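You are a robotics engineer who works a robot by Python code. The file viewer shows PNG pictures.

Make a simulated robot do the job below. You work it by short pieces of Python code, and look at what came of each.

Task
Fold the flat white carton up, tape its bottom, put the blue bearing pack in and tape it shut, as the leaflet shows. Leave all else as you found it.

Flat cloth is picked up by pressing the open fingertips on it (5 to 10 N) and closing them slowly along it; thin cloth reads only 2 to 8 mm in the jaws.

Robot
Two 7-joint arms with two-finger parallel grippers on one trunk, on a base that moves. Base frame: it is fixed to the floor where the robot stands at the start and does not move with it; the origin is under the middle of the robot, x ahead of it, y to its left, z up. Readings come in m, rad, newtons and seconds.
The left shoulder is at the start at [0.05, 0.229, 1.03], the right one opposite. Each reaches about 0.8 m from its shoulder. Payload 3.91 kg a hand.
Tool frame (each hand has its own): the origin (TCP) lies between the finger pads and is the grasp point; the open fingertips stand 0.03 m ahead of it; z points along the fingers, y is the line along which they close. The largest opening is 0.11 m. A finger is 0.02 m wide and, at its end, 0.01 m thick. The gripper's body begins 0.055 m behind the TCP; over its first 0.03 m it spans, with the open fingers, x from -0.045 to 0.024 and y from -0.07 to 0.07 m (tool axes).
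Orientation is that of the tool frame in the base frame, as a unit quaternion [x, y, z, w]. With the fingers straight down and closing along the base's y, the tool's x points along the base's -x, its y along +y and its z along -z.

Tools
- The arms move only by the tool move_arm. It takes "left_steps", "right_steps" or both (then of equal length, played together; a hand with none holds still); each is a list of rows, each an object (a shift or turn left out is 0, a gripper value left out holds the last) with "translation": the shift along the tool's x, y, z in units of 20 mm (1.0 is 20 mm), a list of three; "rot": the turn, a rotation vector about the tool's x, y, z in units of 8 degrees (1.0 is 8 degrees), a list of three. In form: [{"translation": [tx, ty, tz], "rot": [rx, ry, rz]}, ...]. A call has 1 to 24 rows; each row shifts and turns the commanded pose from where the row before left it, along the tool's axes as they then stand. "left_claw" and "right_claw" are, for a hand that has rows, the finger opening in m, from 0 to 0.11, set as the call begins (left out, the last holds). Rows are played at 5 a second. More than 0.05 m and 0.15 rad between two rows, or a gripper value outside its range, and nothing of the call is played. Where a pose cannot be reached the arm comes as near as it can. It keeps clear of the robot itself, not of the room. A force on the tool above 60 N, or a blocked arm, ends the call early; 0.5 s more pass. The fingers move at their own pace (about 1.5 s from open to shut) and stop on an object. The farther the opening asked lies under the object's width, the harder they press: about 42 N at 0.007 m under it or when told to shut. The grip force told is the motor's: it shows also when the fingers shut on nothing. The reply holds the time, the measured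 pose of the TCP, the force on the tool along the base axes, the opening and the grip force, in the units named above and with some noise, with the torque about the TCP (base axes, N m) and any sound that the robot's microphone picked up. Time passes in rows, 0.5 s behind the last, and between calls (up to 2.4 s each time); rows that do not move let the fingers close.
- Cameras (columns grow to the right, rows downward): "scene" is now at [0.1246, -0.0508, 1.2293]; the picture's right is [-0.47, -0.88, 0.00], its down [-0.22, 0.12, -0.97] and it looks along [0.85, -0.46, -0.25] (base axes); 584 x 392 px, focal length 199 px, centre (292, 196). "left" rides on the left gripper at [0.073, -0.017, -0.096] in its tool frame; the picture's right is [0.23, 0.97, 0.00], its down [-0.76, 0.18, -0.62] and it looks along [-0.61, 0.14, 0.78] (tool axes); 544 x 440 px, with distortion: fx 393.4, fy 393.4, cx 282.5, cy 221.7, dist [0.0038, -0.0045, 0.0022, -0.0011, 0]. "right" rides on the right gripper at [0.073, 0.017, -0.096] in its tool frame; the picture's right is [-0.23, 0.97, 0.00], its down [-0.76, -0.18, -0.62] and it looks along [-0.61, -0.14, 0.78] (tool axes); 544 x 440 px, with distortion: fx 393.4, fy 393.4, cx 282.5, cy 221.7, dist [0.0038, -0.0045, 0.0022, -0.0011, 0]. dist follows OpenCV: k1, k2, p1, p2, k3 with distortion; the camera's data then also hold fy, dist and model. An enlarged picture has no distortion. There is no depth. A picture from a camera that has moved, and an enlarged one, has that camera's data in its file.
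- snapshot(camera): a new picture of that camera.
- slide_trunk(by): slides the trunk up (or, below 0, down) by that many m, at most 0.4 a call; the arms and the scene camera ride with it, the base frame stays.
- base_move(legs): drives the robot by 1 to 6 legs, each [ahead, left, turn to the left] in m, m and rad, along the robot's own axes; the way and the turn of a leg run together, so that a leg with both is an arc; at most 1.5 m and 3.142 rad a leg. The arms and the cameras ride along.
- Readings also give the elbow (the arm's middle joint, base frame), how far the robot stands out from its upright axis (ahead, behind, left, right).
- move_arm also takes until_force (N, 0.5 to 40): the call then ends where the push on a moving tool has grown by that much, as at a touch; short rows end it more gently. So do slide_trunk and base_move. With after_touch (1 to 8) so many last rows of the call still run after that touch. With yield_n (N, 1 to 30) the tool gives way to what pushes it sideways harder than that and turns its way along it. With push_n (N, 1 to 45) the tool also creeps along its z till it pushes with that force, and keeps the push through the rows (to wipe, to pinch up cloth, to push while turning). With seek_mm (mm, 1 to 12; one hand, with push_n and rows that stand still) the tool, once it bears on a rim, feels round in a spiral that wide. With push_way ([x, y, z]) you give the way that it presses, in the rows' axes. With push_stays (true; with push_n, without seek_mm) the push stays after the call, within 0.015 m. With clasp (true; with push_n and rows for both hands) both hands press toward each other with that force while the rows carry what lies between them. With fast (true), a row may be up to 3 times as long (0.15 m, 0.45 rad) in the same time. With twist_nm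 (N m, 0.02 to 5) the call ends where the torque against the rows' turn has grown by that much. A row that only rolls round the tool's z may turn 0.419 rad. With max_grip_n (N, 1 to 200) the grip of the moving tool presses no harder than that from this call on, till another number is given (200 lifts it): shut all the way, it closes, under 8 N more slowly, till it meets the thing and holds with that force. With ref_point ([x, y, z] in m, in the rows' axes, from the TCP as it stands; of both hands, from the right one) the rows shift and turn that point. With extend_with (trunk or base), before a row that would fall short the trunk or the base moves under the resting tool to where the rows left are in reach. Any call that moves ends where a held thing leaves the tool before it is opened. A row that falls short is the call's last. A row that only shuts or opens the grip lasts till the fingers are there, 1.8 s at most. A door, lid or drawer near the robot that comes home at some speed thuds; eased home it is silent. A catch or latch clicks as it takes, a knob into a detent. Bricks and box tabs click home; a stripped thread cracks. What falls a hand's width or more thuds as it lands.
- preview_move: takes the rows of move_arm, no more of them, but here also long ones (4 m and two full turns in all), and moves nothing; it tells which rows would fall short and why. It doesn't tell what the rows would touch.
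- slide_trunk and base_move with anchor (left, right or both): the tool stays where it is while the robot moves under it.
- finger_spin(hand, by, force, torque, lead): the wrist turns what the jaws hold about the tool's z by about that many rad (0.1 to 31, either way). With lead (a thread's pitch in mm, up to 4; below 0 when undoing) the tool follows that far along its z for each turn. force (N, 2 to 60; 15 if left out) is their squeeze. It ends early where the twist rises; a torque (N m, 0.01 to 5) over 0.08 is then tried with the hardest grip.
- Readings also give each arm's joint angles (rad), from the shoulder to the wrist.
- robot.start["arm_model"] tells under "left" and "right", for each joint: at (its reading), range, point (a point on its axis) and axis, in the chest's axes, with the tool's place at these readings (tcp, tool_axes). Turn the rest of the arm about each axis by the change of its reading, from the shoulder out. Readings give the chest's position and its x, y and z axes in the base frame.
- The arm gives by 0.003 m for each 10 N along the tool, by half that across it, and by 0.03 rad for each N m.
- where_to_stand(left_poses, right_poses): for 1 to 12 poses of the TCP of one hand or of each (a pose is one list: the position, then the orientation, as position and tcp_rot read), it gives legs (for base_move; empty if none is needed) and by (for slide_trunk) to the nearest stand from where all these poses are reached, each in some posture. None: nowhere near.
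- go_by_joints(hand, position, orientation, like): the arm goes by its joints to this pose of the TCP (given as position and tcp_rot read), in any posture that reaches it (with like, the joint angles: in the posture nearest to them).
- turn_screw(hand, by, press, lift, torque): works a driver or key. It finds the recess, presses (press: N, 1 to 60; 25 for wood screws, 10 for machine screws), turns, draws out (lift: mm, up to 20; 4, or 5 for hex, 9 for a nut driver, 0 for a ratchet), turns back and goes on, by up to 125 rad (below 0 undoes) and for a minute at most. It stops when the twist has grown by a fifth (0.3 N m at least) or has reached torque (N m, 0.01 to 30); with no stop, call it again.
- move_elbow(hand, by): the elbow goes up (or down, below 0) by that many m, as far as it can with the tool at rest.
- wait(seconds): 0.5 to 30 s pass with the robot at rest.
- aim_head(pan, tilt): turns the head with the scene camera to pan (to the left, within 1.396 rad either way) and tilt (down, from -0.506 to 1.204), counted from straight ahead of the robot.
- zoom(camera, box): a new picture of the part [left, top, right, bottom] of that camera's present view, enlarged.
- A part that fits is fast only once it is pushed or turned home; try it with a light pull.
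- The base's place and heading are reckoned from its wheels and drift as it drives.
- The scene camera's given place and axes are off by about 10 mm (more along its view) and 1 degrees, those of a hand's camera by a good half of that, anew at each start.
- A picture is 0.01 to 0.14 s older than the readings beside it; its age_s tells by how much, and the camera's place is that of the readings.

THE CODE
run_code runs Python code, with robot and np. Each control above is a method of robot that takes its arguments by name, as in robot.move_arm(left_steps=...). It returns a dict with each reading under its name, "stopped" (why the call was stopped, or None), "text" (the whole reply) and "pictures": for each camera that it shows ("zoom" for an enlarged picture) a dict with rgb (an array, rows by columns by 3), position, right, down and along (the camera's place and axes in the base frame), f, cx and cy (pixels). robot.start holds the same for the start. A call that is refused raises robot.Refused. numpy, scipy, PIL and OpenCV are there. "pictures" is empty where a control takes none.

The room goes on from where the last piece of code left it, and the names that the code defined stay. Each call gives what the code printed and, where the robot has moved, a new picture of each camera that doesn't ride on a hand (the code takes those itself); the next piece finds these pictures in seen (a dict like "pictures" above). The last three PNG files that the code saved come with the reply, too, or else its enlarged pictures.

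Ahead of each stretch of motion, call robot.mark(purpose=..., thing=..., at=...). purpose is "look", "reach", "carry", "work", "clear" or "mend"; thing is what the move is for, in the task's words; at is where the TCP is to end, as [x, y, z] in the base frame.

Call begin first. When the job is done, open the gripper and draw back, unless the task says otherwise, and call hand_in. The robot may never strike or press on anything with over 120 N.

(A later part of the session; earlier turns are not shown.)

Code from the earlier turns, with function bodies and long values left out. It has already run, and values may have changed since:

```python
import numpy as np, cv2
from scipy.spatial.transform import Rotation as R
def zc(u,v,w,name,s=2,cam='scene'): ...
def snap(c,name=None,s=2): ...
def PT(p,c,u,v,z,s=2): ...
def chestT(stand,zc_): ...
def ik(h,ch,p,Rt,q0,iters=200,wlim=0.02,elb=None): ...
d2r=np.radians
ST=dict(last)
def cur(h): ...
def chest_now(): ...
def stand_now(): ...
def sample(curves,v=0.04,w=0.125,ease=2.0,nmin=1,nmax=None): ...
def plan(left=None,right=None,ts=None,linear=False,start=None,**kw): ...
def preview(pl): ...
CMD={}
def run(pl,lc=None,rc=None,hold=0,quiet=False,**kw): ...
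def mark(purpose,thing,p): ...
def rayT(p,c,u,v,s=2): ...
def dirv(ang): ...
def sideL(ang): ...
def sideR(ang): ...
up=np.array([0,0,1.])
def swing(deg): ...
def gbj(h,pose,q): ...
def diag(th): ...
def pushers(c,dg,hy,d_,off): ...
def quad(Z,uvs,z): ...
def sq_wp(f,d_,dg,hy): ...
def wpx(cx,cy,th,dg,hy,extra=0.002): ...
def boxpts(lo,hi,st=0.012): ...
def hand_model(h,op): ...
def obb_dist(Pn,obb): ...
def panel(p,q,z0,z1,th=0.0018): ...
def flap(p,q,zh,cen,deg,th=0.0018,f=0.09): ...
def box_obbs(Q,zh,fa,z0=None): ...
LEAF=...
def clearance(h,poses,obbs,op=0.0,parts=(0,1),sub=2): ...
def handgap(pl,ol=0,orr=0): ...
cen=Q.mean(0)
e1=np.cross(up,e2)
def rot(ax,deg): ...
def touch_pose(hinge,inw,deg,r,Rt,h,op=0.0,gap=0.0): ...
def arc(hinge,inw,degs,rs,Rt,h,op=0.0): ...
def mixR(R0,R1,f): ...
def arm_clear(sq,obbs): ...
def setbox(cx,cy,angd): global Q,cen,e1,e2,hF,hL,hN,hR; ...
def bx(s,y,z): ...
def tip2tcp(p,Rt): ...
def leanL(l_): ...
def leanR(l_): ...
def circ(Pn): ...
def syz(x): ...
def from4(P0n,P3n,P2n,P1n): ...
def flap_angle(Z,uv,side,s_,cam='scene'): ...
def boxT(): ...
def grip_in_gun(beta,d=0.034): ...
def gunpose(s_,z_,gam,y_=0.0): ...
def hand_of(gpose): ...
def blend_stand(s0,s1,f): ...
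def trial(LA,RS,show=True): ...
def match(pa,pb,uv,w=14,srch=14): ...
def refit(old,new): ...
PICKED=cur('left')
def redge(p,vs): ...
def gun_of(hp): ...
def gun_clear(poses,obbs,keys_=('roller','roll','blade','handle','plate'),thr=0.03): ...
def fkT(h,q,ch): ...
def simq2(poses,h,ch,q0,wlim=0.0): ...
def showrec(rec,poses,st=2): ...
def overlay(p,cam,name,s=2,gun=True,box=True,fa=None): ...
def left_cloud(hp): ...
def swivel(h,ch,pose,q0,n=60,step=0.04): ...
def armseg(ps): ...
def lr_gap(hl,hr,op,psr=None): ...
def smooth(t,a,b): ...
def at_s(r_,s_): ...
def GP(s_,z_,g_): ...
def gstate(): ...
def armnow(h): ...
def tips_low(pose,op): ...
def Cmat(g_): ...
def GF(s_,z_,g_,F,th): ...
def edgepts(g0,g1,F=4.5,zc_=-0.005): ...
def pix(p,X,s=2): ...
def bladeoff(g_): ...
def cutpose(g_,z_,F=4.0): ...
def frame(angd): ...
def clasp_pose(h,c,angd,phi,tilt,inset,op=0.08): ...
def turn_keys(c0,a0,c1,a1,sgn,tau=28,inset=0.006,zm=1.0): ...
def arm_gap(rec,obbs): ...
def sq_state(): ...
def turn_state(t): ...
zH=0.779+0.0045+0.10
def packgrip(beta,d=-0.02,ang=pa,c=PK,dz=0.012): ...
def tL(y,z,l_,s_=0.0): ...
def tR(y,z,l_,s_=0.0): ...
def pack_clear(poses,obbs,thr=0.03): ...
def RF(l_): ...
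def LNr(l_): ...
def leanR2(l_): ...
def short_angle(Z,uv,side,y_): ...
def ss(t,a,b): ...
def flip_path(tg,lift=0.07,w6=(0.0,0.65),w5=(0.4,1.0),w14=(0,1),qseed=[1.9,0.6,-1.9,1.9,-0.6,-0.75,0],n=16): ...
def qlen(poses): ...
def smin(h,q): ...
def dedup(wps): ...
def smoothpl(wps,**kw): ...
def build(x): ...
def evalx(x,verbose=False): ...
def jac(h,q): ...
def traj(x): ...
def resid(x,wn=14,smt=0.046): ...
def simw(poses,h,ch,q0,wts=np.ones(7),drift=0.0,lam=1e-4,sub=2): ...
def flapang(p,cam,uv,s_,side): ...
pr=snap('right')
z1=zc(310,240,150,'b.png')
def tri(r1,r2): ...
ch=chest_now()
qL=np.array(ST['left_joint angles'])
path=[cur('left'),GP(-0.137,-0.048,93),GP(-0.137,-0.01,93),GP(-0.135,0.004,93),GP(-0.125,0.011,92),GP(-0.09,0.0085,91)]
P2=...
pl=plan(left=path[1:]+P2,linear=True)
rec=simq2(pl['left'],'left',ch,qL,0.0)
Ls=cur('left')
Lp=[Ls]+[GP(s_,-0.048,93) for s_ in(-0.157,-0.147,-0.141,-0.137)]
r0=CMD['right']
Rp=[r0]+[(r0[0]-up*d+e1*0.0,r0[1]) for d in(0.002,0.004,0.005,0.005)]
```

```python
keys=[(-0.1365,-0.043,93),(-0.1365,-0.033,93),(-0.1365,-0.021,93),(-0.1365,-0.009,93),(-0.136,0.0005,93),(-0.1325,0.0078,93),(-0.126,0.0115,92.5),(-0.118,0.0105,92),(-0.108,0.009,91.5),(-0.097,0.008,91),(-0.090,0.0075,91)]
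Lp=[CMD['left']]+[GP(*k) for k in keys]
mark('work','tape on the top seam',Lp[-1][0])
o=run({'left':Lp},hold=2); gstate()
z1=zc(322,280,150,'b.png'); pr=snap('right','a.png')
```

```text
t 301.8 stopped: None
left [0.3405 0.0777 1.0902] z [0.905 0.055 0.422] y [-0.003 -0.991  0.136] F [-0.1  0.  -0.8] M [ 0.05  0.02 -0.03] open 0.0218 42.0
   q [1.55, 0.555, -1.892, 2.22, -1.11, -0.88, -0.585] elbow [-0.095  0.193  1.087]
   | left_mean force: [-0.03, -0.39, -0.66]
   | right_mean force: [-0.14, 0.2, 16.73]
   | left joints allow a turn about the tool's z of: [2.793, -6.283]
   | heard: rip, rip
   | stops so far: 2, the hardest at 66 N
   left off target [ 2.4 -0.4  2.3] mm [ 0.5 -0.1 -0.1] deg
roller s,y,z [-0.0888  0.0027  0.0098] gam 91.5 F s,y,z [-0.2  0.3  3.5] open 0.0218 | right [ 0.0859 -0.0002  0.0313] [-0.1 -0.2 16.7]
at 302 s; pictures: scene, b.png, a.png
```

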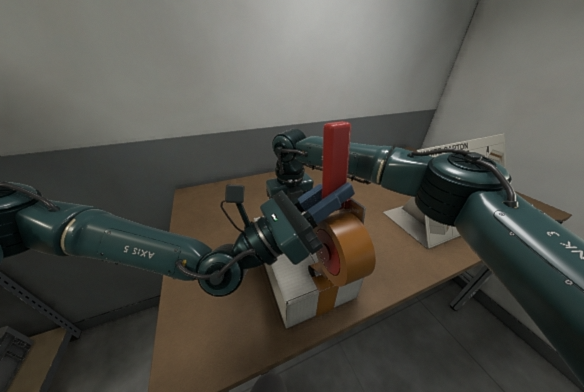

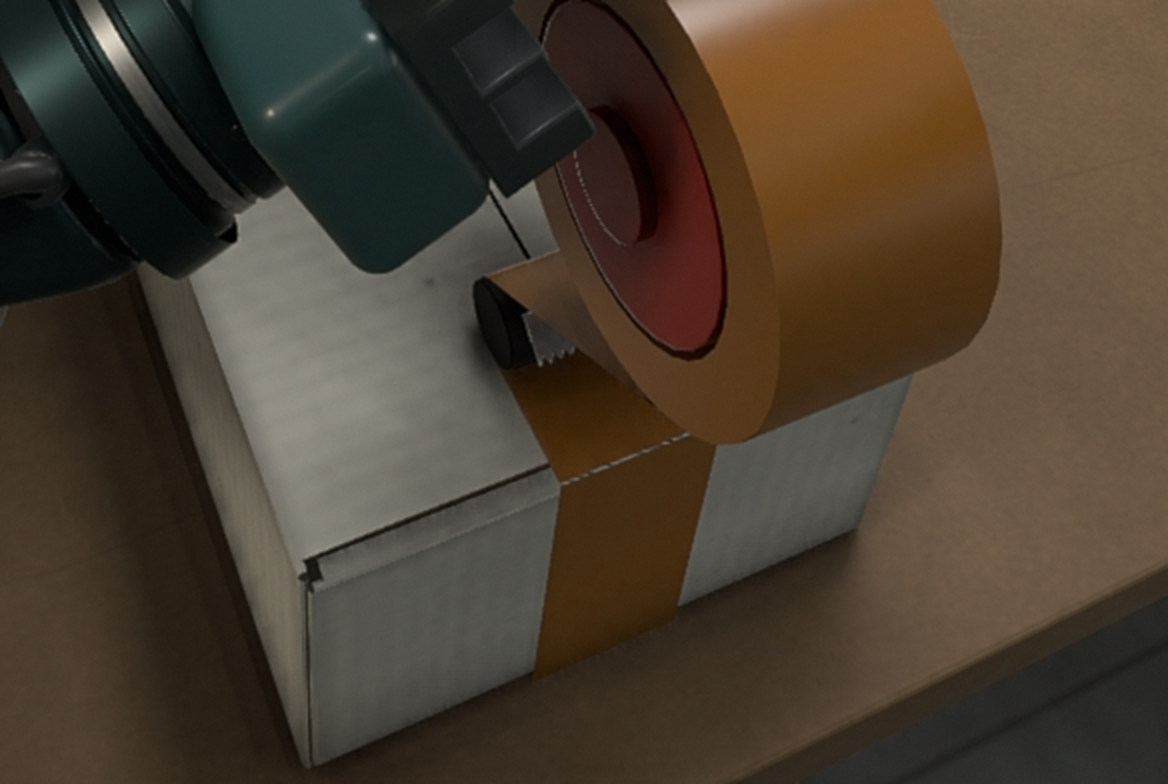

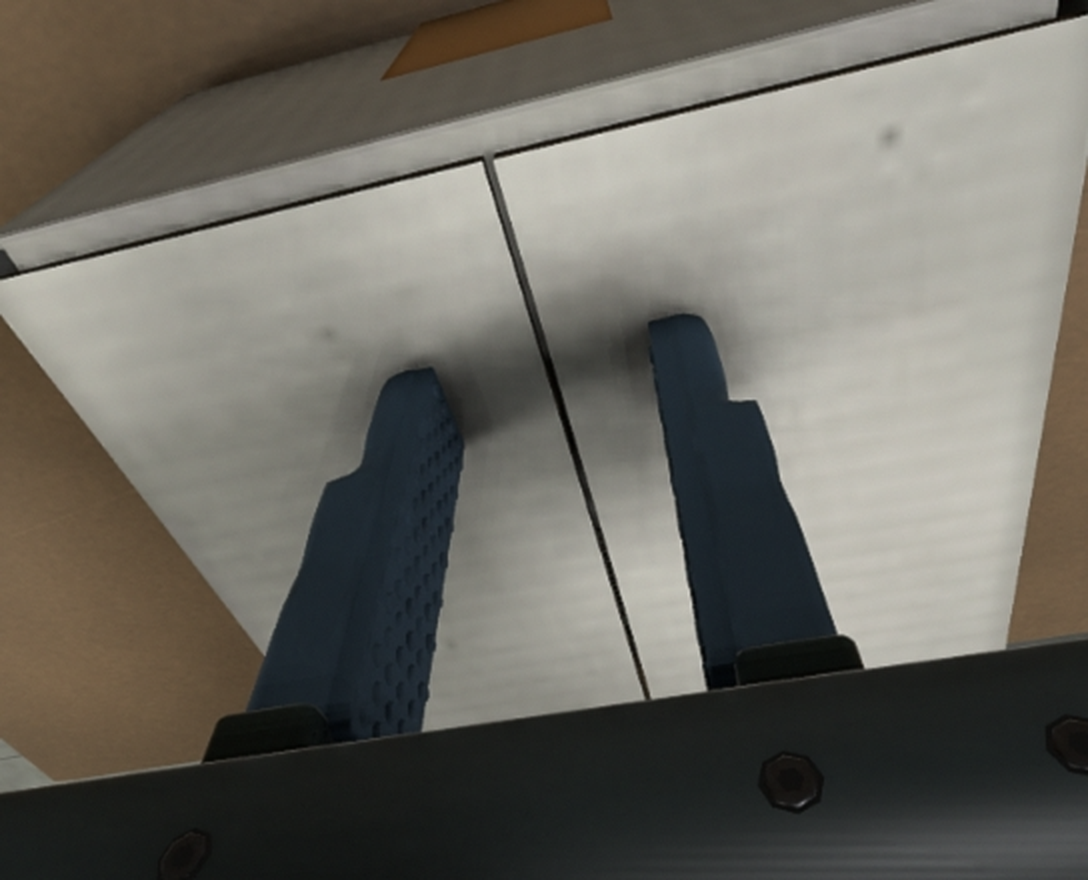

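```python
print('tape left edge',[syz(PT(z1,'scene',u,v,zH+0.001)).round(4).tolist() for u,v in[(505,372),(552,465)]],'seam',syz(PT(z1,'scene',510,228,zH+0.001)).round(4))
print('tape at near edge',[syz(PT(z1,'scene',u,v,zH-0.004)).round(4).tolist() for u,v in[(560,490),(716,436),(312,590)]])
ch=chest_now(); qR=np.array(ST['right_joint angles'])
RH2=leanR2(18)
def rh2(zlow,s_=0.03,y_=0.066):
    p=tip2tcp(bx(s_,y_,0),RH2); return (p[0]+up*(zH+zlow-tips_low(p,0.04)),RH2)
r0=CMD['right']; print(syz(r0[0]))
Rw=[r0,(bx(0.085,0.0,0.045),r0[1]),(bx(0.08,0.02,0.06),mixR(r0[1],RH2,0.2)),(bx(0.045,0.065,0.06),mixR(r0[1],RH2,0.85)),rh2(0.014),rh2(-0.008)]
cvR=smoothpl(Rw,sig=0.35); plR=sample({'right':cvR},v=0.02,w=0.14,ease=1.5)['right']; print(len(plR))
recR=simq2(plR,'right',ch,qR,0.0)
for p_,r_ in zip(plR,recR): print(syz(p_[0]).round(3),'low',round(tips_low(p_,0.04)-zH,4),'rot left',np.degrees(R.from_matrix(p_[1].T@RH2).magnitude()).round(0),r_[0].round(2),lr_gap(cur('left'),p_,0.04,r_[2]))
print({k:v for k,v in arm_gap(recR,LEAF).items()})
Ls=[GP(s_,0.008,g_) for s_,g_ in[(-0.06,89),(-0.035,83),(-0.01,76),(0.02,68),(0.05,60),(0.08,52),(0.112,45),(0.14,42)]]
print([lr_gap(a,rh2(0.001),0.04,recR[-1][2]) for a in Ls]); preview({'right':plR})
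```

```text
tape left edge [[-0.0977, -0.0218, 0.001], [-0.1256, -0.0223, 0.001]] seam [-0.0565  0.0003  0.001 ]
tape at near edge [[-0.1298, -0.0218, -0.004], [-0.1319, 0.0231, -0.004], [-0.1299, -0.0891, -0.004]]
[ 0.085  -0.0002  0.02  ]
16
[ 0.085 -0.     0.02 ] low -0.01 rot left 91.0 [ 1.6   0.1  -1.65  1.05 -1.51  1.52  0.58] (0.087, 0.018)
[ 0.085 -0.     0.027] low -0.0035 rot left 91.0 [ 1.61  0.1  -1.64  1.05 -1.5   1.53  0.58] (0.086, 0.019)
[0.085 0.001 0.046] low 0.0159 rot left 89.0 [ 1.64  0.1  -1.63  1.04 -1.48  1.57  0.6 ] (0.086, 0.025)
[0.083 0.009 0.057] low 0.0257 rot left 82.0 [ 1.65  0.11 -1.61  1.03 -1.45  1.59  0.71] (0.092, 0.034)
[0.08  0.019 0.06 ] low 0.0283 rot left 74.0 [ 1.65  0.14 -1.6   1.03 -1.42  1.6   0.81] (0.097, 0.043)
[0.077 0.026 0.06 ] low 0.028 rot left 66.0 [ 1.65  0.16 -1.6   1.03 -1.4   1.61  0.93] (0.1, 0.051)
[0.074 0.033 0.06 ] low 0.0276 rot left 58.0 [ 1.64  0.19 -1.59  1.04 -1.38  1.61  1.05] (0.093, 0.058)
[0.07  0.039 0.06 ] low 0.0274 rot left 50.0 [ 1.64  0.22 -1.58  1.06 -1.36  1.6   1.17] (0.086, 0.065)
[0.065 0.045 0.06 ] low 0.0272 rot left 42.0 [ 1.63  0.26 -1.58  1.08 -1.34  1.59  1.3 ] (0.08, 0.072)
[0.06 0.05 0.06] low 0.0272 rot left 34.0 [ 1.63  0.29 -1.57  1.11 -1.32  1.58  1.43] (0.075, 0.08)
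[0.055 0.056 0.06 ] low 0.0272 rot left 26.0 [ 1.63  0.33 -1.57  1.15 -1.3   1.56  1.56] (0.07, 0.087)
[0.049 0.061 0.06 ] low 0.0274 rot left 19.0 [ 1.62  0.38 -1.57  1.19 -1.28  1.54  1.69] (0.065, 0.094)
[0.041 0.068 0.059] low 0.0266 rot left 11.0 [ 1.62  0.43 -1.56  1.25 -1.27  1.51  1.83] (0.061, 0.1)
[0.032 0.074 0.05 ] low 0.0178 rot left 3.0 [ 1.6   0.48 -1.57  1.31 -1.27  1.47  1.96] (0.055, 0.105)
[0.03  0.075 0.03 ] low -0.0015 rot left 0.0 [ 1.57  0.5  -1.58  1.33 -1.28  1.42  2.  ] (0.054, 0.104)
[0.03  0.075 0.024] low -0.008 rot left 0.0 [ 1.56  0.5  -1.59  1.33 -1.29  1.41  2.  ] (0.054, 0.103)
{'leaf': 0.22, 'leafprop': 0.245, 'table': 0.264}
[(0.028, 0.089), (0.021, 0.07), (0.021, 0.066), (0.021, 0.067), (0.021, 0.071), (0.022, 0.084), (0.033, 0.108), (0.061, 0.132)]
preview: every row is in reach
at 302 s; pictures: scene
```

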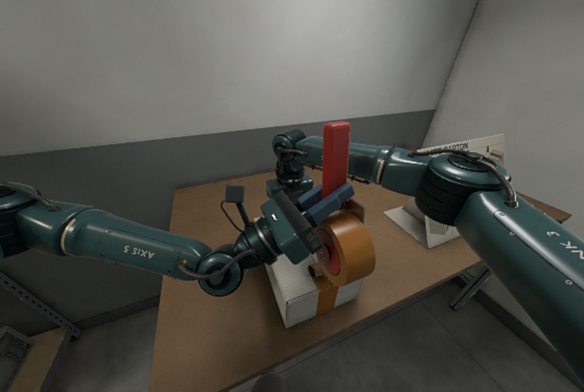

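```python
Rp=plR[:-2]+[rh2(0.005),rh2(-0.003),rh2(-0.008)]
Rp=[Rp[0]]+Rp
Lp=[CMD['left']]+[GP(-0.090,0.0042,91)]*(len(Rp)-1)
mark('work','carton (steady it for taping)',Rp[-1][0])
o=run({'left':Lp,'right':Rp},hold=2); gstate()
z1=zc(310,245,150,'b.png'); overlay(z1,'scene','b.png',gun=False); pr=snap('right'); overlay(pr,'right','a.png')
```

```text
t 305.7 stopped: None
left [0.3404 0.0775 1.0901] z [0.903 0.056 0.427] y [-0.001 -0.991  0.131] F [-0.4 -0.   6.6] M [0.14 0.14 0.  ] open 0.0218 41.7
   q [1.546, 0.555, -1.892, 2.217, -1.119, -0.88, -0.585] elbow [-0.093  0.19   1.084]
right [0.4206 0.2029 0.916 ] z [-0.32   0.003 -0.947] y [-0.001 -1.    -0.003] F [-0.5 -3.  16.5] M [-0.17 -0.   -0.04] open 0.0398 0.1
   q [1.56, 0.503, -1.571, 1.326, -1.283, 1.426, 1.997] elbow [ 0.597 -0.075  1.098]
   | left_mean force: [-0.31, 0.16, 6.35]
   | right_mean force: [-2.79, -1.33, 15.2]
   | left joints allow a turn about the tool's z of: [2.793, -6.283]
   | right joints allow a turn about the tool's z of: [1.047, -4.887]
   | stops so far: 2, the hardest at 66 N
   left off target [ 2.2 -0.7  5.5] mm [ 0.7 -0.4  0.1] deg
   right off target [ 0.1 -0.8  8.9] mm [0.2 0.6 0.1] deg
roller s,y,z [-0.0881  0.0034  0.0098] gam 91.7 F s,y,z [-0.2 -0.3 10.5] open 0.0218 | right [0.0292 0.0754 0.0325] [-3.1  0.2 15.2]
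at 306 s; pictures: scene, b.png, a.png
```

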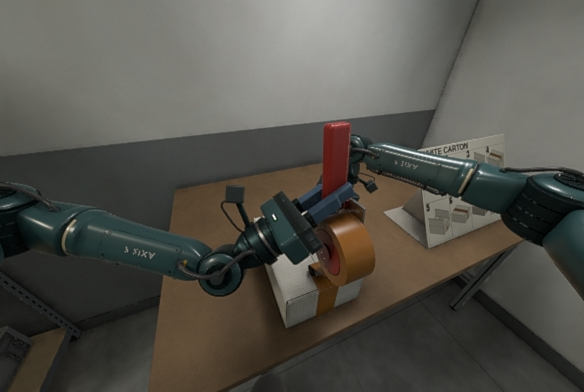

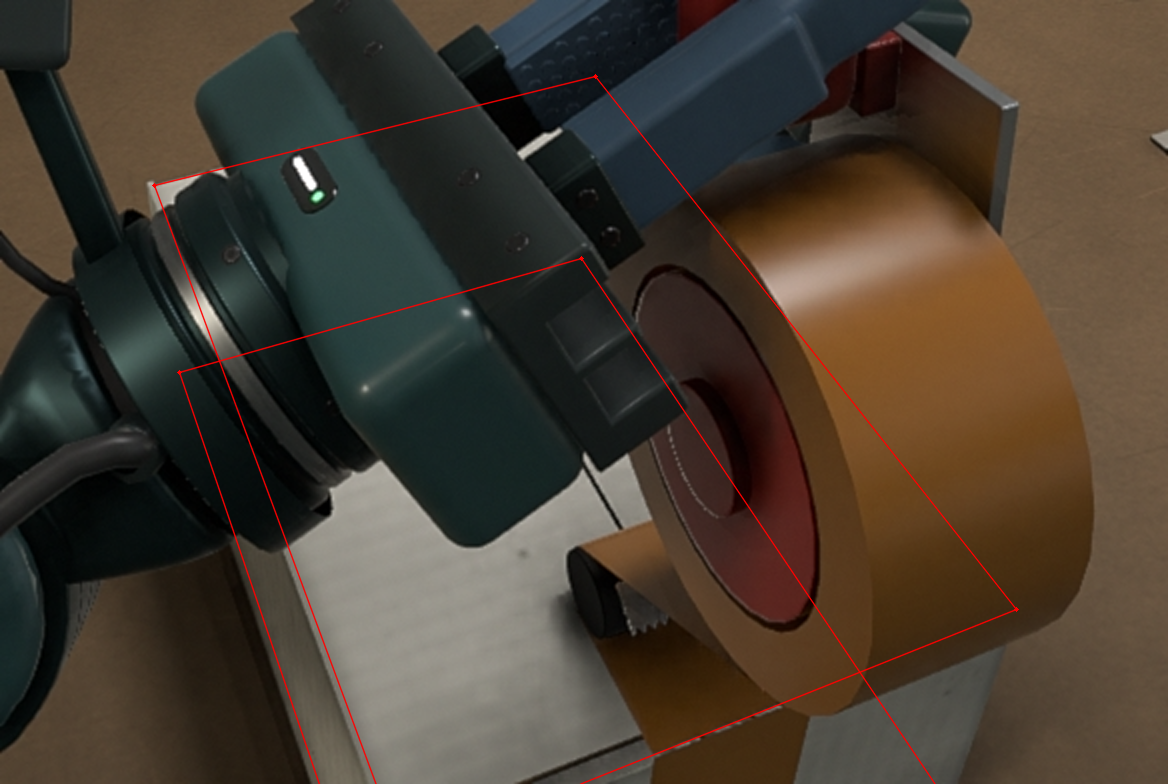

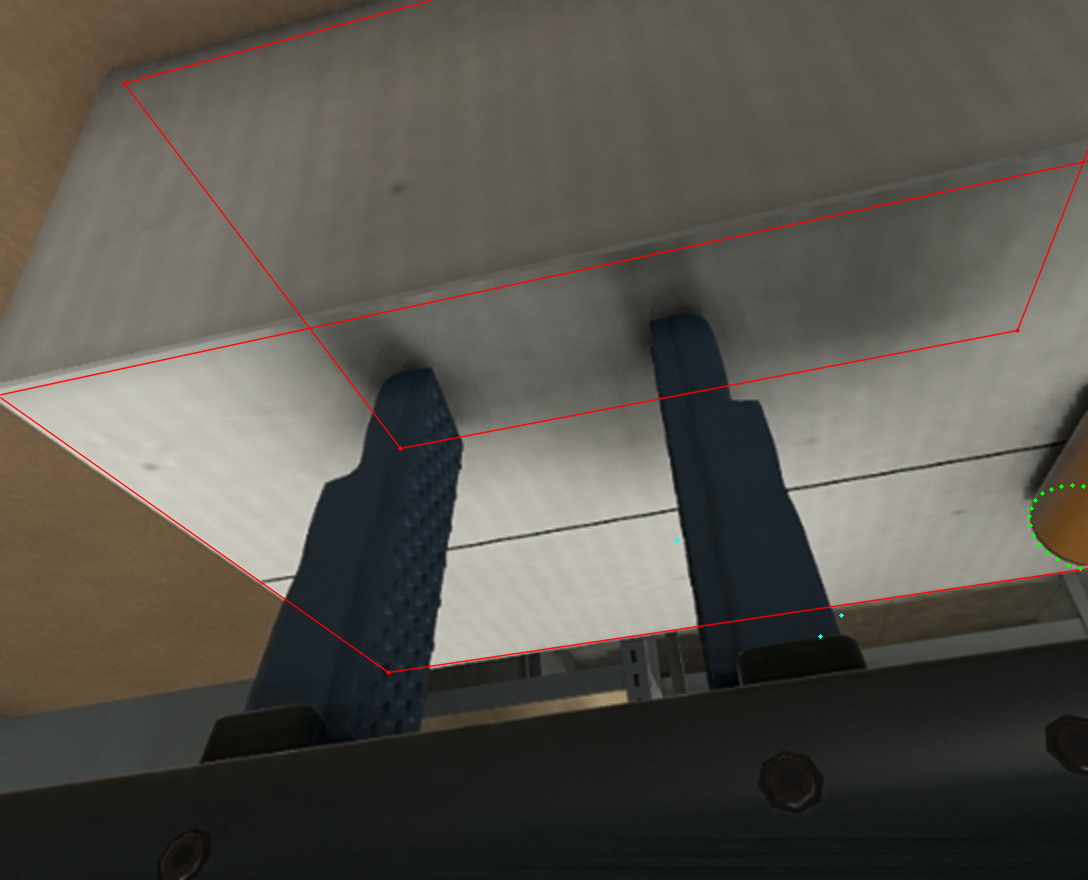

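```python
zTop=zH-0.0002; YO=-0.001
wp=[GF(-0.06,.012,89,8,0),GF(-0.01,.012,76,7.5,0),GF(0.05,.012,60,6.5,0),GF(0.112,.012,45,5.5,0)]
full=[CMD['left']]+wp
pl=plan(left=wp,start={'left':CMD['left']},ts=qlen(full),v=0.025,w=0.07); print(len(pl['left']))
print([ (syz(gun_of(p)[0])[[0,2]]+[0,zH-zTop]).round(4).tolist() for p in pl['left']])
preview(pl)
```

```text
18
[[-0.09, 0.0069], [-0.0852, 0.0073], [-0.0709, 0.0081], [-0.0544, 0.0084], [-0.0415, 0.0082], [-0.0285, 0.0079], [-0.0156, 0.0079], [-0.0027, 0.0082], [0.0099, 0.0081], [0.0226, 0.0077], [0.0354, 0.0072], [0.0483, 0.0069], [0.0614, 0.0069], [0.0747, 0.0068], [0.0881, 0.0065], [0.1018, 0.0062], [0.1122, 0.0059], [0.1157, 0.0058]]
preview: every row is in reach
at 306 s; pictures: scene
```

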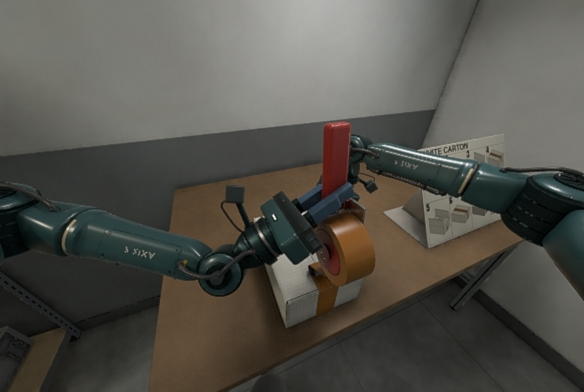

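```python
mark('work','tape on the top seam',pl['left'][-1][0])
o=run(pl,hold=2); gstate()
z1=zc(310,245,170,'b.png'); overlay(z1,'scene','b.png',gun=False); pr=snap('right'); overlay(pr,'right','a.png')
```

```text
t 309.8 stopped: None
left [0.3391 0.4198 1.0362] z [0.906 0.338 0.256] y [-0.006 -0.595  0.804] F [-0.1 -0.3  2.7] M [-0.65  0.09  0.01] open 0.0218 42.0
   q [1.543, 0.452, -1.937, 1.114, -1.744, -0.635, 1.299] elbow [-0.061  0.194  1.086]
   | left_mean force: [-0.39, 0.15, 2.75]
   | right_mean force: [-4.06, -1.68, 15.43]
   | left joints allow a turn about the tool's z of: [4.712, -1.745]
   | heard: rip, rip, rip
   | stops so far: 2, the hardest at 66 N
   left off target [ 1.1 -2.5  4.8] mm [-0.5 -0.2 -0.1] deg
roller s,y,z [0.1119 0.0004 0.0119] gam 45.8 F s,y,z [-0.3 -0.3  6.9] open 0.0218 | right [0.0293 0.0754 0.0325] [-4.4 -0.  15.4]
at 310 s; pictures: scene, b.png, a.png
```

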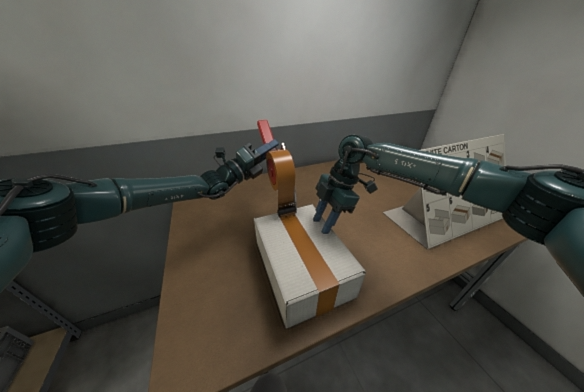

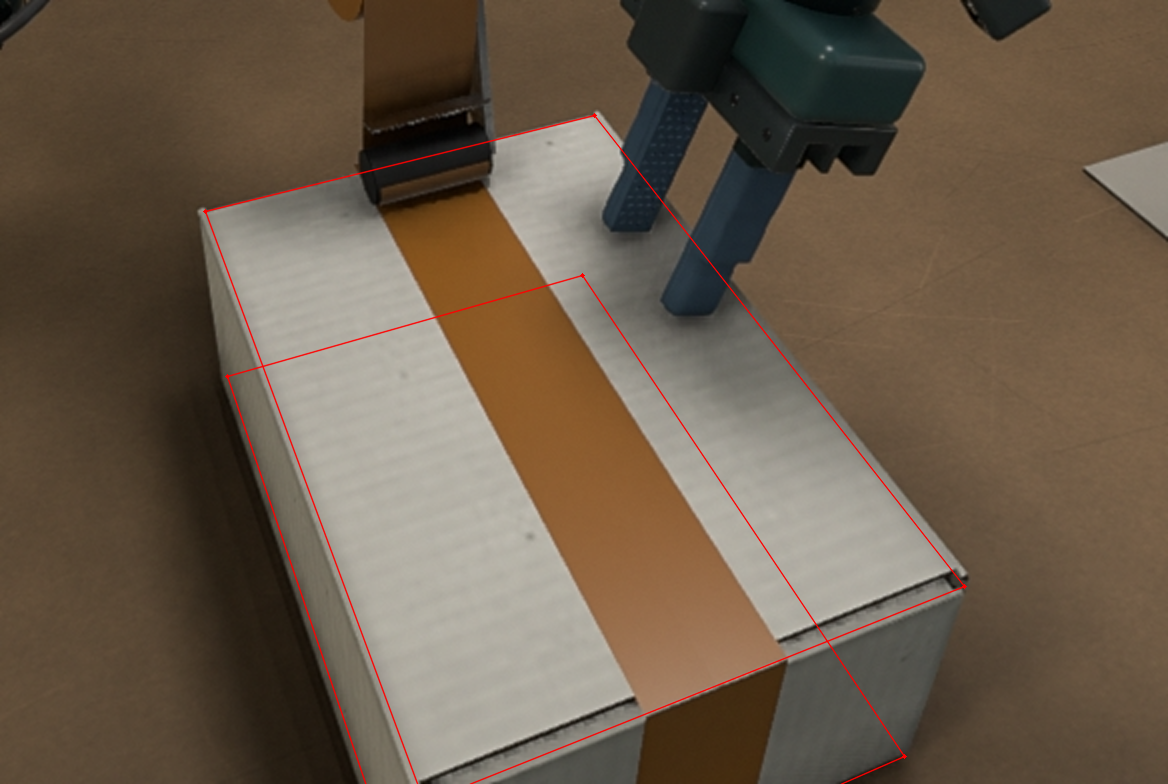

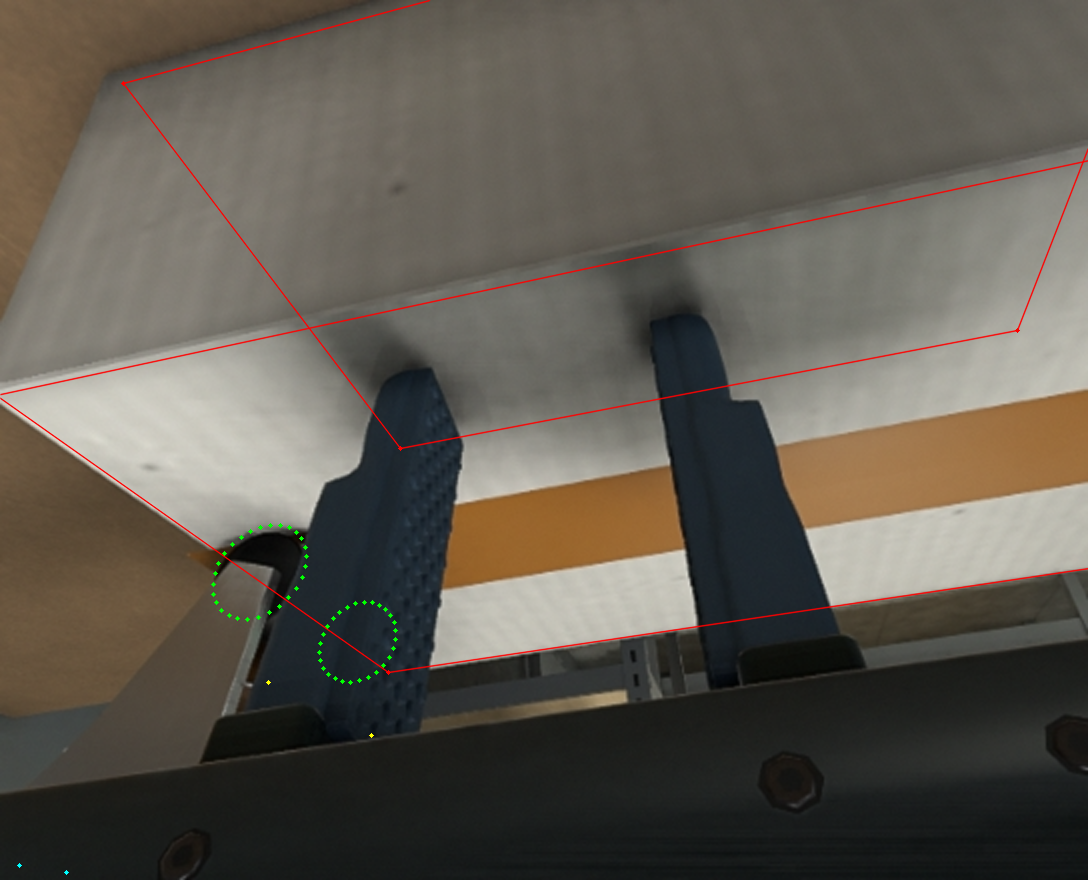

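```python
Lp=[CMD['left'],GF(0.118,0.012,44.5,4,0),GF(0.126,0.0125,44,2,0),GP(0.135,0.0128,43.5),GP(0.143,0.0105,43),GP(0.147,0.004,42.5),GP(0.147,-0.004,42),GP(0.146,-0.010,41.5)]
mark('work','tape on the top seam',Lp[-1][0])
o=run({'left':Lp},hold=2); gstate()
z1=zc(287,205,90,'b.png'); pr=snap('right'); overlay(pr,'right','a.png')
```

```text
t 311.7 stopped: None
left [0.3402 0.4636 1.0061] z [0.905 0.355 0.236] y [-0.003 -0.548  0.837] F [-0.2  2.4 -3.9] M [ 0.58  0.05 -0.01] open 0.0218 41.7
   q [1.494, 0.309, -2.032, 0.777, -1.861, -0.737, 1.6] elbow [-0.024  0.188  1.068]
   | left_mean force: [1.79, 0.99, -4.47]
   | right_mean force: [-5.59, -2.06, 16.42]
   | left joints allow a turn about the tool's z of: [4.887, -1.396]
   | heard: rip
   | stops so far: 2, the hardest at 66 N
   left off target [ 2.1 -0.4  2.1] mm [ 1.  -0.2  0.1] deg
roller s,y,z [ 0.1478  0.0018 -0.0103] gam 42.5 F s,y,z [ 2.  -0.2 -0.3] open 0.0218 | right [0.0293 0.0754 0.0325] [-6.  -0.2 16.4]
at 312 s; pictures: scene, b.png, a.png
```

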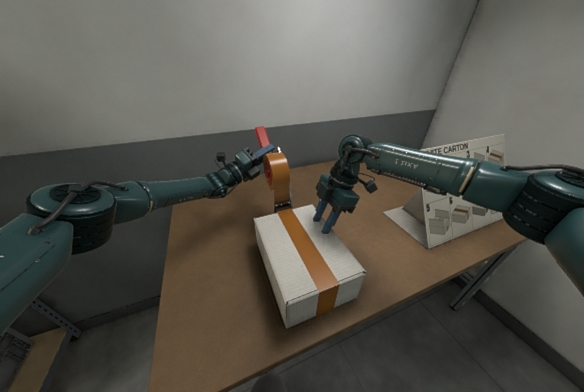

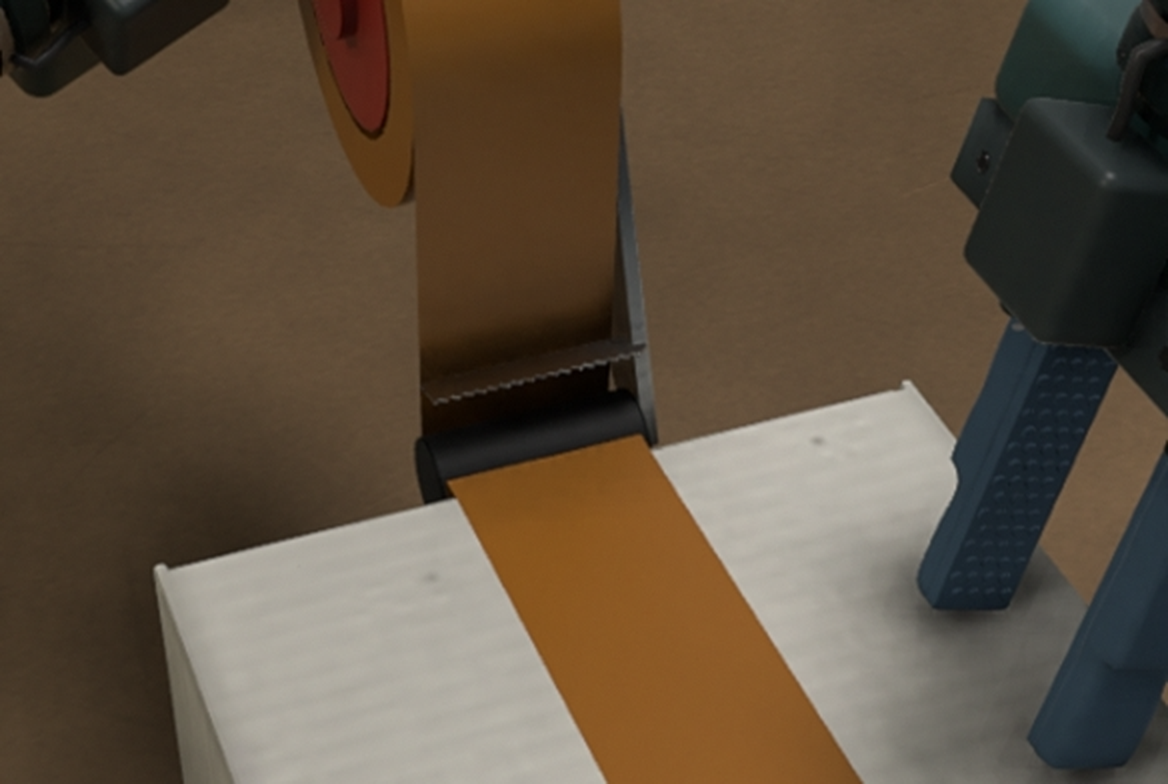

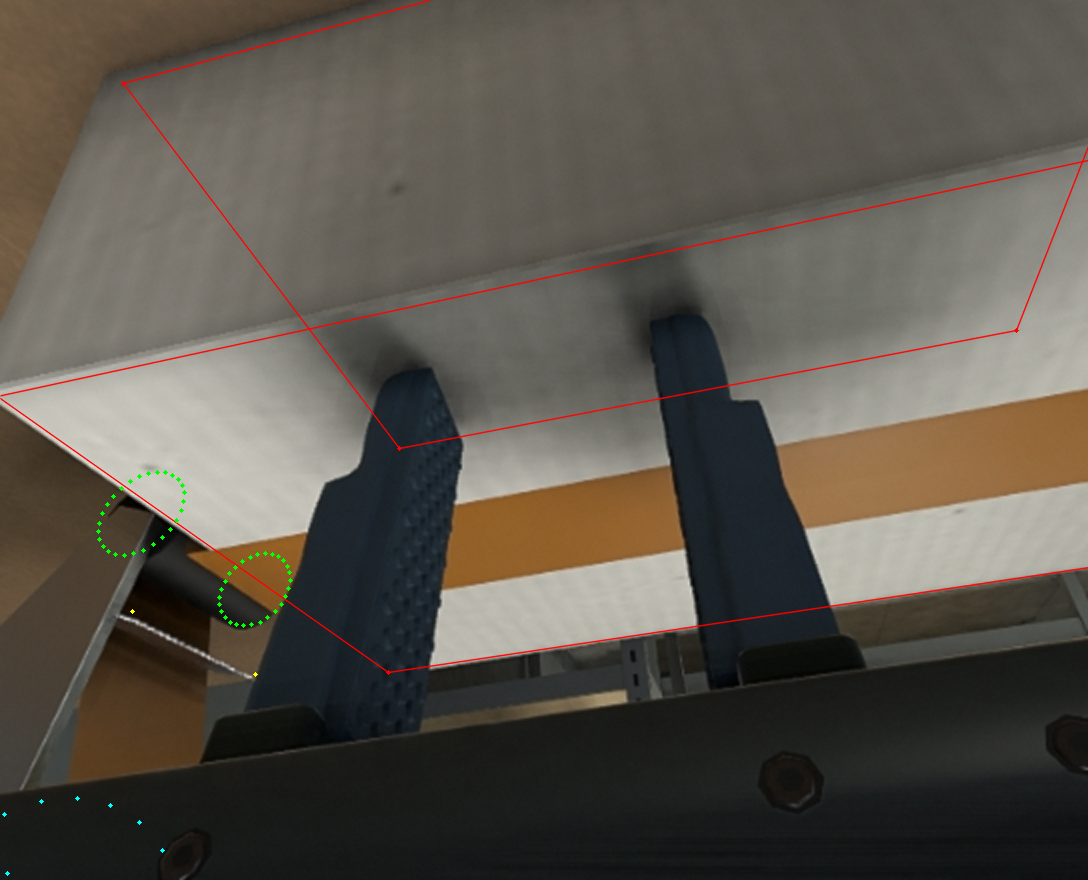

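```python
sw=0.136
Lp=[CMD['left'],GF(sw+0.012,-0.015,41,3.3,90),GF(sw+0.012,-0.024,40.7,4,90),GF(sw+0.012,-0.035,40.4,4.2,90),GF(sw+0.012,-0.046,40.2,4.4,90),cutpose(40,-0.054,4.5),cutpose(40,-0.057,4.5)]
mark('work','tape on the top seam',Lp[-1][0])
o=run({'left':Lp},hold=2); gstate()
pr=snap('right'); overlay(pr,'right','a.png')
```

```text
t 313.4 stopped: None
left [0.3401 0.4663 0.9584] z [0.904 0.363 0.224] y [-0.004 -0.519  0.855] F [ 0.3  4.  -4.8] M [ 0.71  0.06 -0.04] open 0.0218 42.0
   q [1.389, 0.229, -2.058, 0.599, -1.885, -0.81, 1.684] elbow [0.003 0.177 1.038]
   | left_mean force: [2.74, 1.67, -3.57]
   | right_mean force: [-5.42, -2.45, 16.02]
   | left joints allow a turn about the tool's z of: [4.887, -1.222]
   | heard: rip
   | stops so far: 2, the hardest at 66 N
   left off target [ 1.9 -0.6  4.8] mm [ 1.5 -0.3  0.1] deg
roller s,y,z [ 0.1462  0.0018 -0.0531] gam 40.5 F s,y,z [ 3.2 -0.5  0.6] open 0.0218 | right [0.0294 0.0754 0.0325] [-5.9  0.2 16. ]
at 313 s; pictures: scene, a.png
```

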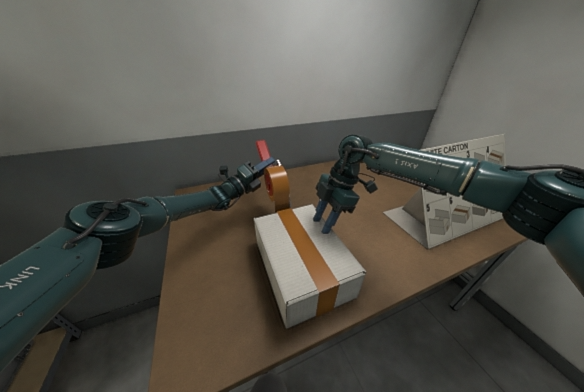

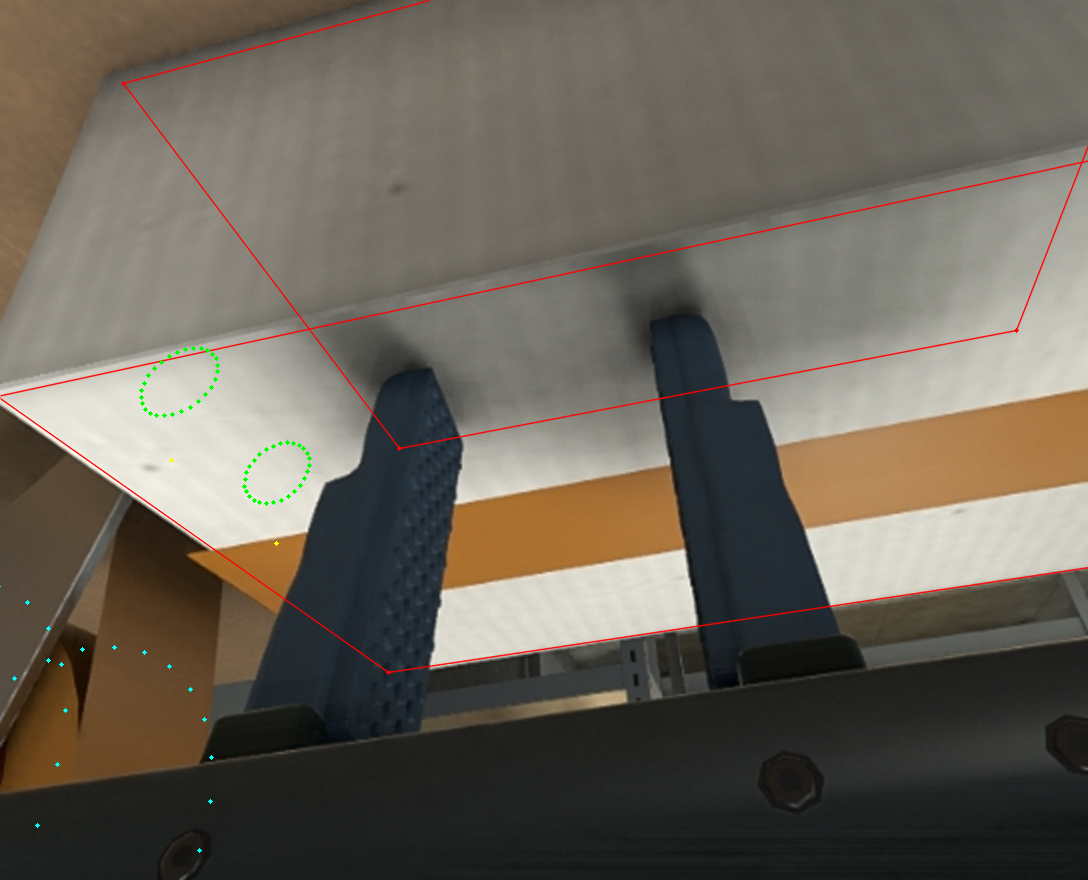

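```python
sw=0.1345
Lp=[CMD['left']]+[cutpose(g_,z_) for g_,z_ in[(44,-0.058),(50,-0.059),(55,-0.0595),(59,-0.06),(63,-0.0605),(66,-0.061)]]
mark('work','tape (cut it on the blade)',Lp[-1][0])
o=run({'left':Lp},hold=2); gstate()
pr=snap('right'); overlay(pr,'right','a.png')
```

```text
t 315.3 stopped: None
left [0.3392 0.4016 1.008 ] z [0.902 0.233 0.363] y [ 0.002 -0.843  0.538] F [1.1 9.6 0.6] M [ 1.07 -0.05  0.01] open 0.0218 41.5
   q [1.468, 0.41, -1.972, 1.033, -1.831, -0.862, 1.018] elbow [-0.047  0.191  1.062]
   | left_mean force: [8.75, 2.7, -0.69]
   | right_mean force: [-5.64, -2.55, 17.06]
   | left joints allow a turn about the tool's z of: [4.363, -1.92]
   | heard: snap, rip, snap
   | stops so far: 2, the hardest at 66 N
   left off target [1.2 3.4 6.7] mm [ 2.  -0.3  0.4] deg
roller s,y,z [ 0.1531  0.0018 -0.0549] gam 66.7 F s,y,z [9.1 0.9 3.5] open 0.0218 | right [0.0294 0.0754 0.0325] [-6.2  0.2 17.1]
at 315 s; pictures: scene, a.png
```

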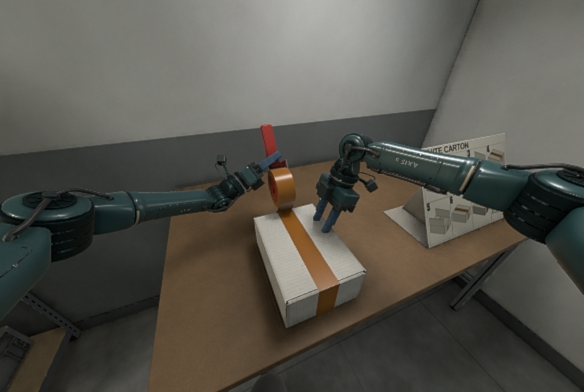

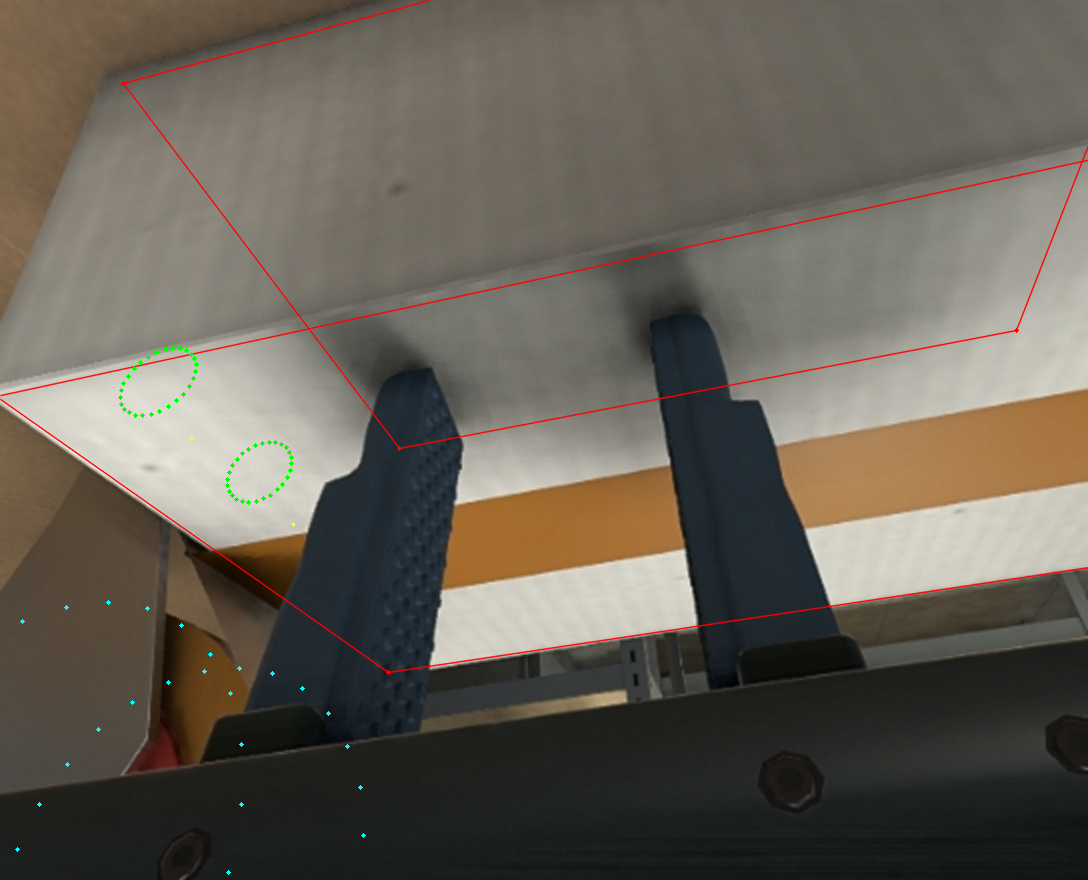

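```python
print(PICKED[0].round(4),PICKED[1].round(3)); print('gun orig',gun_of(PICKED)[0].round(4),gun_of(PICKED)[1].round(3))
print(ST['text'][-900:])
ch=chest_now(); qL=np.array(ST['left_joint angles']); qR=np.array(ST['right_joint angles']); s0=stand_now(); print(s0,ch[0])
WAIT=GP(0.19,-0.02,58)
qw,e,_=ik('left',ch,*WAIT,qL,wlim=0); print('wait',qw.round(2),e,WAIT[0].round(3))
PL=(PICKED[0]+[-0.005,0.004,0],PICKED[1])
for st in[(0.139,-0.249,-50),(0.139,-0.249,-58),(0.19,-0.249,-45),(0.22,-0.249,-42),(0.25,-0.249,-38),(0.25,-0.249,-45),(0.296,-0.249,-35),(0.296,-0.249,-50)]:
    st=(st[0],st[1],d2r(st[2])); q=qw.copy()
    for f in np.linspace(0,1,16)[1:]:
        c_=chestT(blend_stand(s0,st,f),ch[0][2]); q,e,_=ik('left',c_,*WAIT,q,wlim=0)
    qp,ep,ps_=ik('left',c_,*PL,[1.41,0.8,-1.7,0.9,-2.0,1.0,1.2],wlim=0)
    print(np.round(st,2),'wait',q.round(2),'place',qp.round(2),round(ep,4))
```

```text
[0.3026 0.5395 0.8175] [[-0.161  0.984 -0.076]
 [ 0.891  0.178  0.418]
 [ 0.425 -0.    -0.905]]
gun orig [0.3036 0.345  0.8107] [[ 1.    -0.017  0.   ]
 [ 0.017  1.    -0.   ]
 [ 0.     0.     1.   ]]
8
left_grip_force: 41.5
left_joint angles: [1.468, 0.41, -1.972, 1.033, -1.831, -0.862, 1.018]
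left_elbow: [0.7851, 0.2763, 1.0625]
right_position: [0.9773, -0.1505, 0.916]
right_tcp_rot: [0.821, -0.547, -0.135, -0.09]
right_ft_force: [-5.4, -1.9, 17.0]
right_mean force: [-5.64, -2.55, 17.06]
right_torque: [-0.07, 0.16, 0.01]
right_opening: 0.0398
right_grip_force: 0.0
right_joint angles: [1.58, 0.503, -1.595, 1.33, -1.262, 1.415, 1.995]
right_elbow: [0.7875, -0.4197, 1.0974]
left joints allow a turn about the tool's z of: [4.363, -1.92]
trunk travel left (down, up): [-0.318, 0.185]
robot x, y, heading: [0.4515, -0.0648, 0.022]
stands out: [0.715, 0.295, 0.408, 0.424]
chest position: [0.4501, -0.0616, 1.0979]
chest axes: [[0.9998, 0.0191, 0.0011], [-0.0191, 0.9998, -0.0003], [-0.0011, 0.0003, 1.0]]
head pan, tilt: [-0.002, 0.62]
heard: snap, rip, snap
stops so far: 2, the hardest at 66 N
(np.float64(0.13866564450973573), np.float64(-0.2488480680970171), np.float64(-0.3743664281410999)) [ 0.1352 -0.2489  1.0979]
wait [ 1.5   0.26 -2.06  0.66 -1.9  -0.87  1.47] 3.059146007123583e-06 [0.338 0.465 1.03 ]
[ 0.14 -0.25 -0.87] wait [ 1.61  1.22 -2.05  1.41 -1.8  -0.79  1.07] place [ 1.41  0.69 -1.68  0.67 -1.9   1.14  1.17] 0.0
[ 0.14 -0.25 -1.01] wait [ 1.64  1.47 -2.07  1.51 -1.84 -0.78  1.06] place [ 1.41  0.98 -1.7   0.93 -1.92  1.15  1.28] 0.0
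[ 0.19 -0.25 -0.79] wait [ 1.64  1.2  -2.09  1.4  -1.87 -0.83  1.16] place [ 1.42  0.69 -1.68  0.74 -1.9   1.13  1.15] 0.0
[ 0.22 -0.25 -0.73] wait [ 1.65  1.18 -2.11  1.39 -1.91 -0.86  1.21] place [ 1.42  0.69 -1.68  0.77 -1.9   1.12  1.13] 0.0
[ 0.25 -0.25 -0.66] wait [ 1.66  1.12 -2.13  1.35 -1.95 -0.89  1.27] place [ 1.42  0.64 -1.68  0.74 -1.9   1.11  1.07] 0.0
[ 0.25 -0.25 -0.79] wait [ 1.7   1.35 -2.15  1.45 -2.   -0.87  1.26] place [ 1.42  0.89 -1.7   0.96 -1.93  1.12  1.17] 0.0
[ 0.3  -0.25 -0.61] wait [ 1.68  1.13 -2.17  1.32 -2.01 -0.95  1.35] place [ 1.42  0.68 -1.68  0.79 -1.89  1.09  1.04] 0.0
[ 0.3  -0.25 -0.87] wait [ 1.76  1.62 -2.17  1.51 -2.2  -0.89  1.39] place [ 1.41  1.18 -1.71  1.16 -1.93  1.08  1.19] 0.0
at 315 s; pictures: none, as the robot has not moved
```

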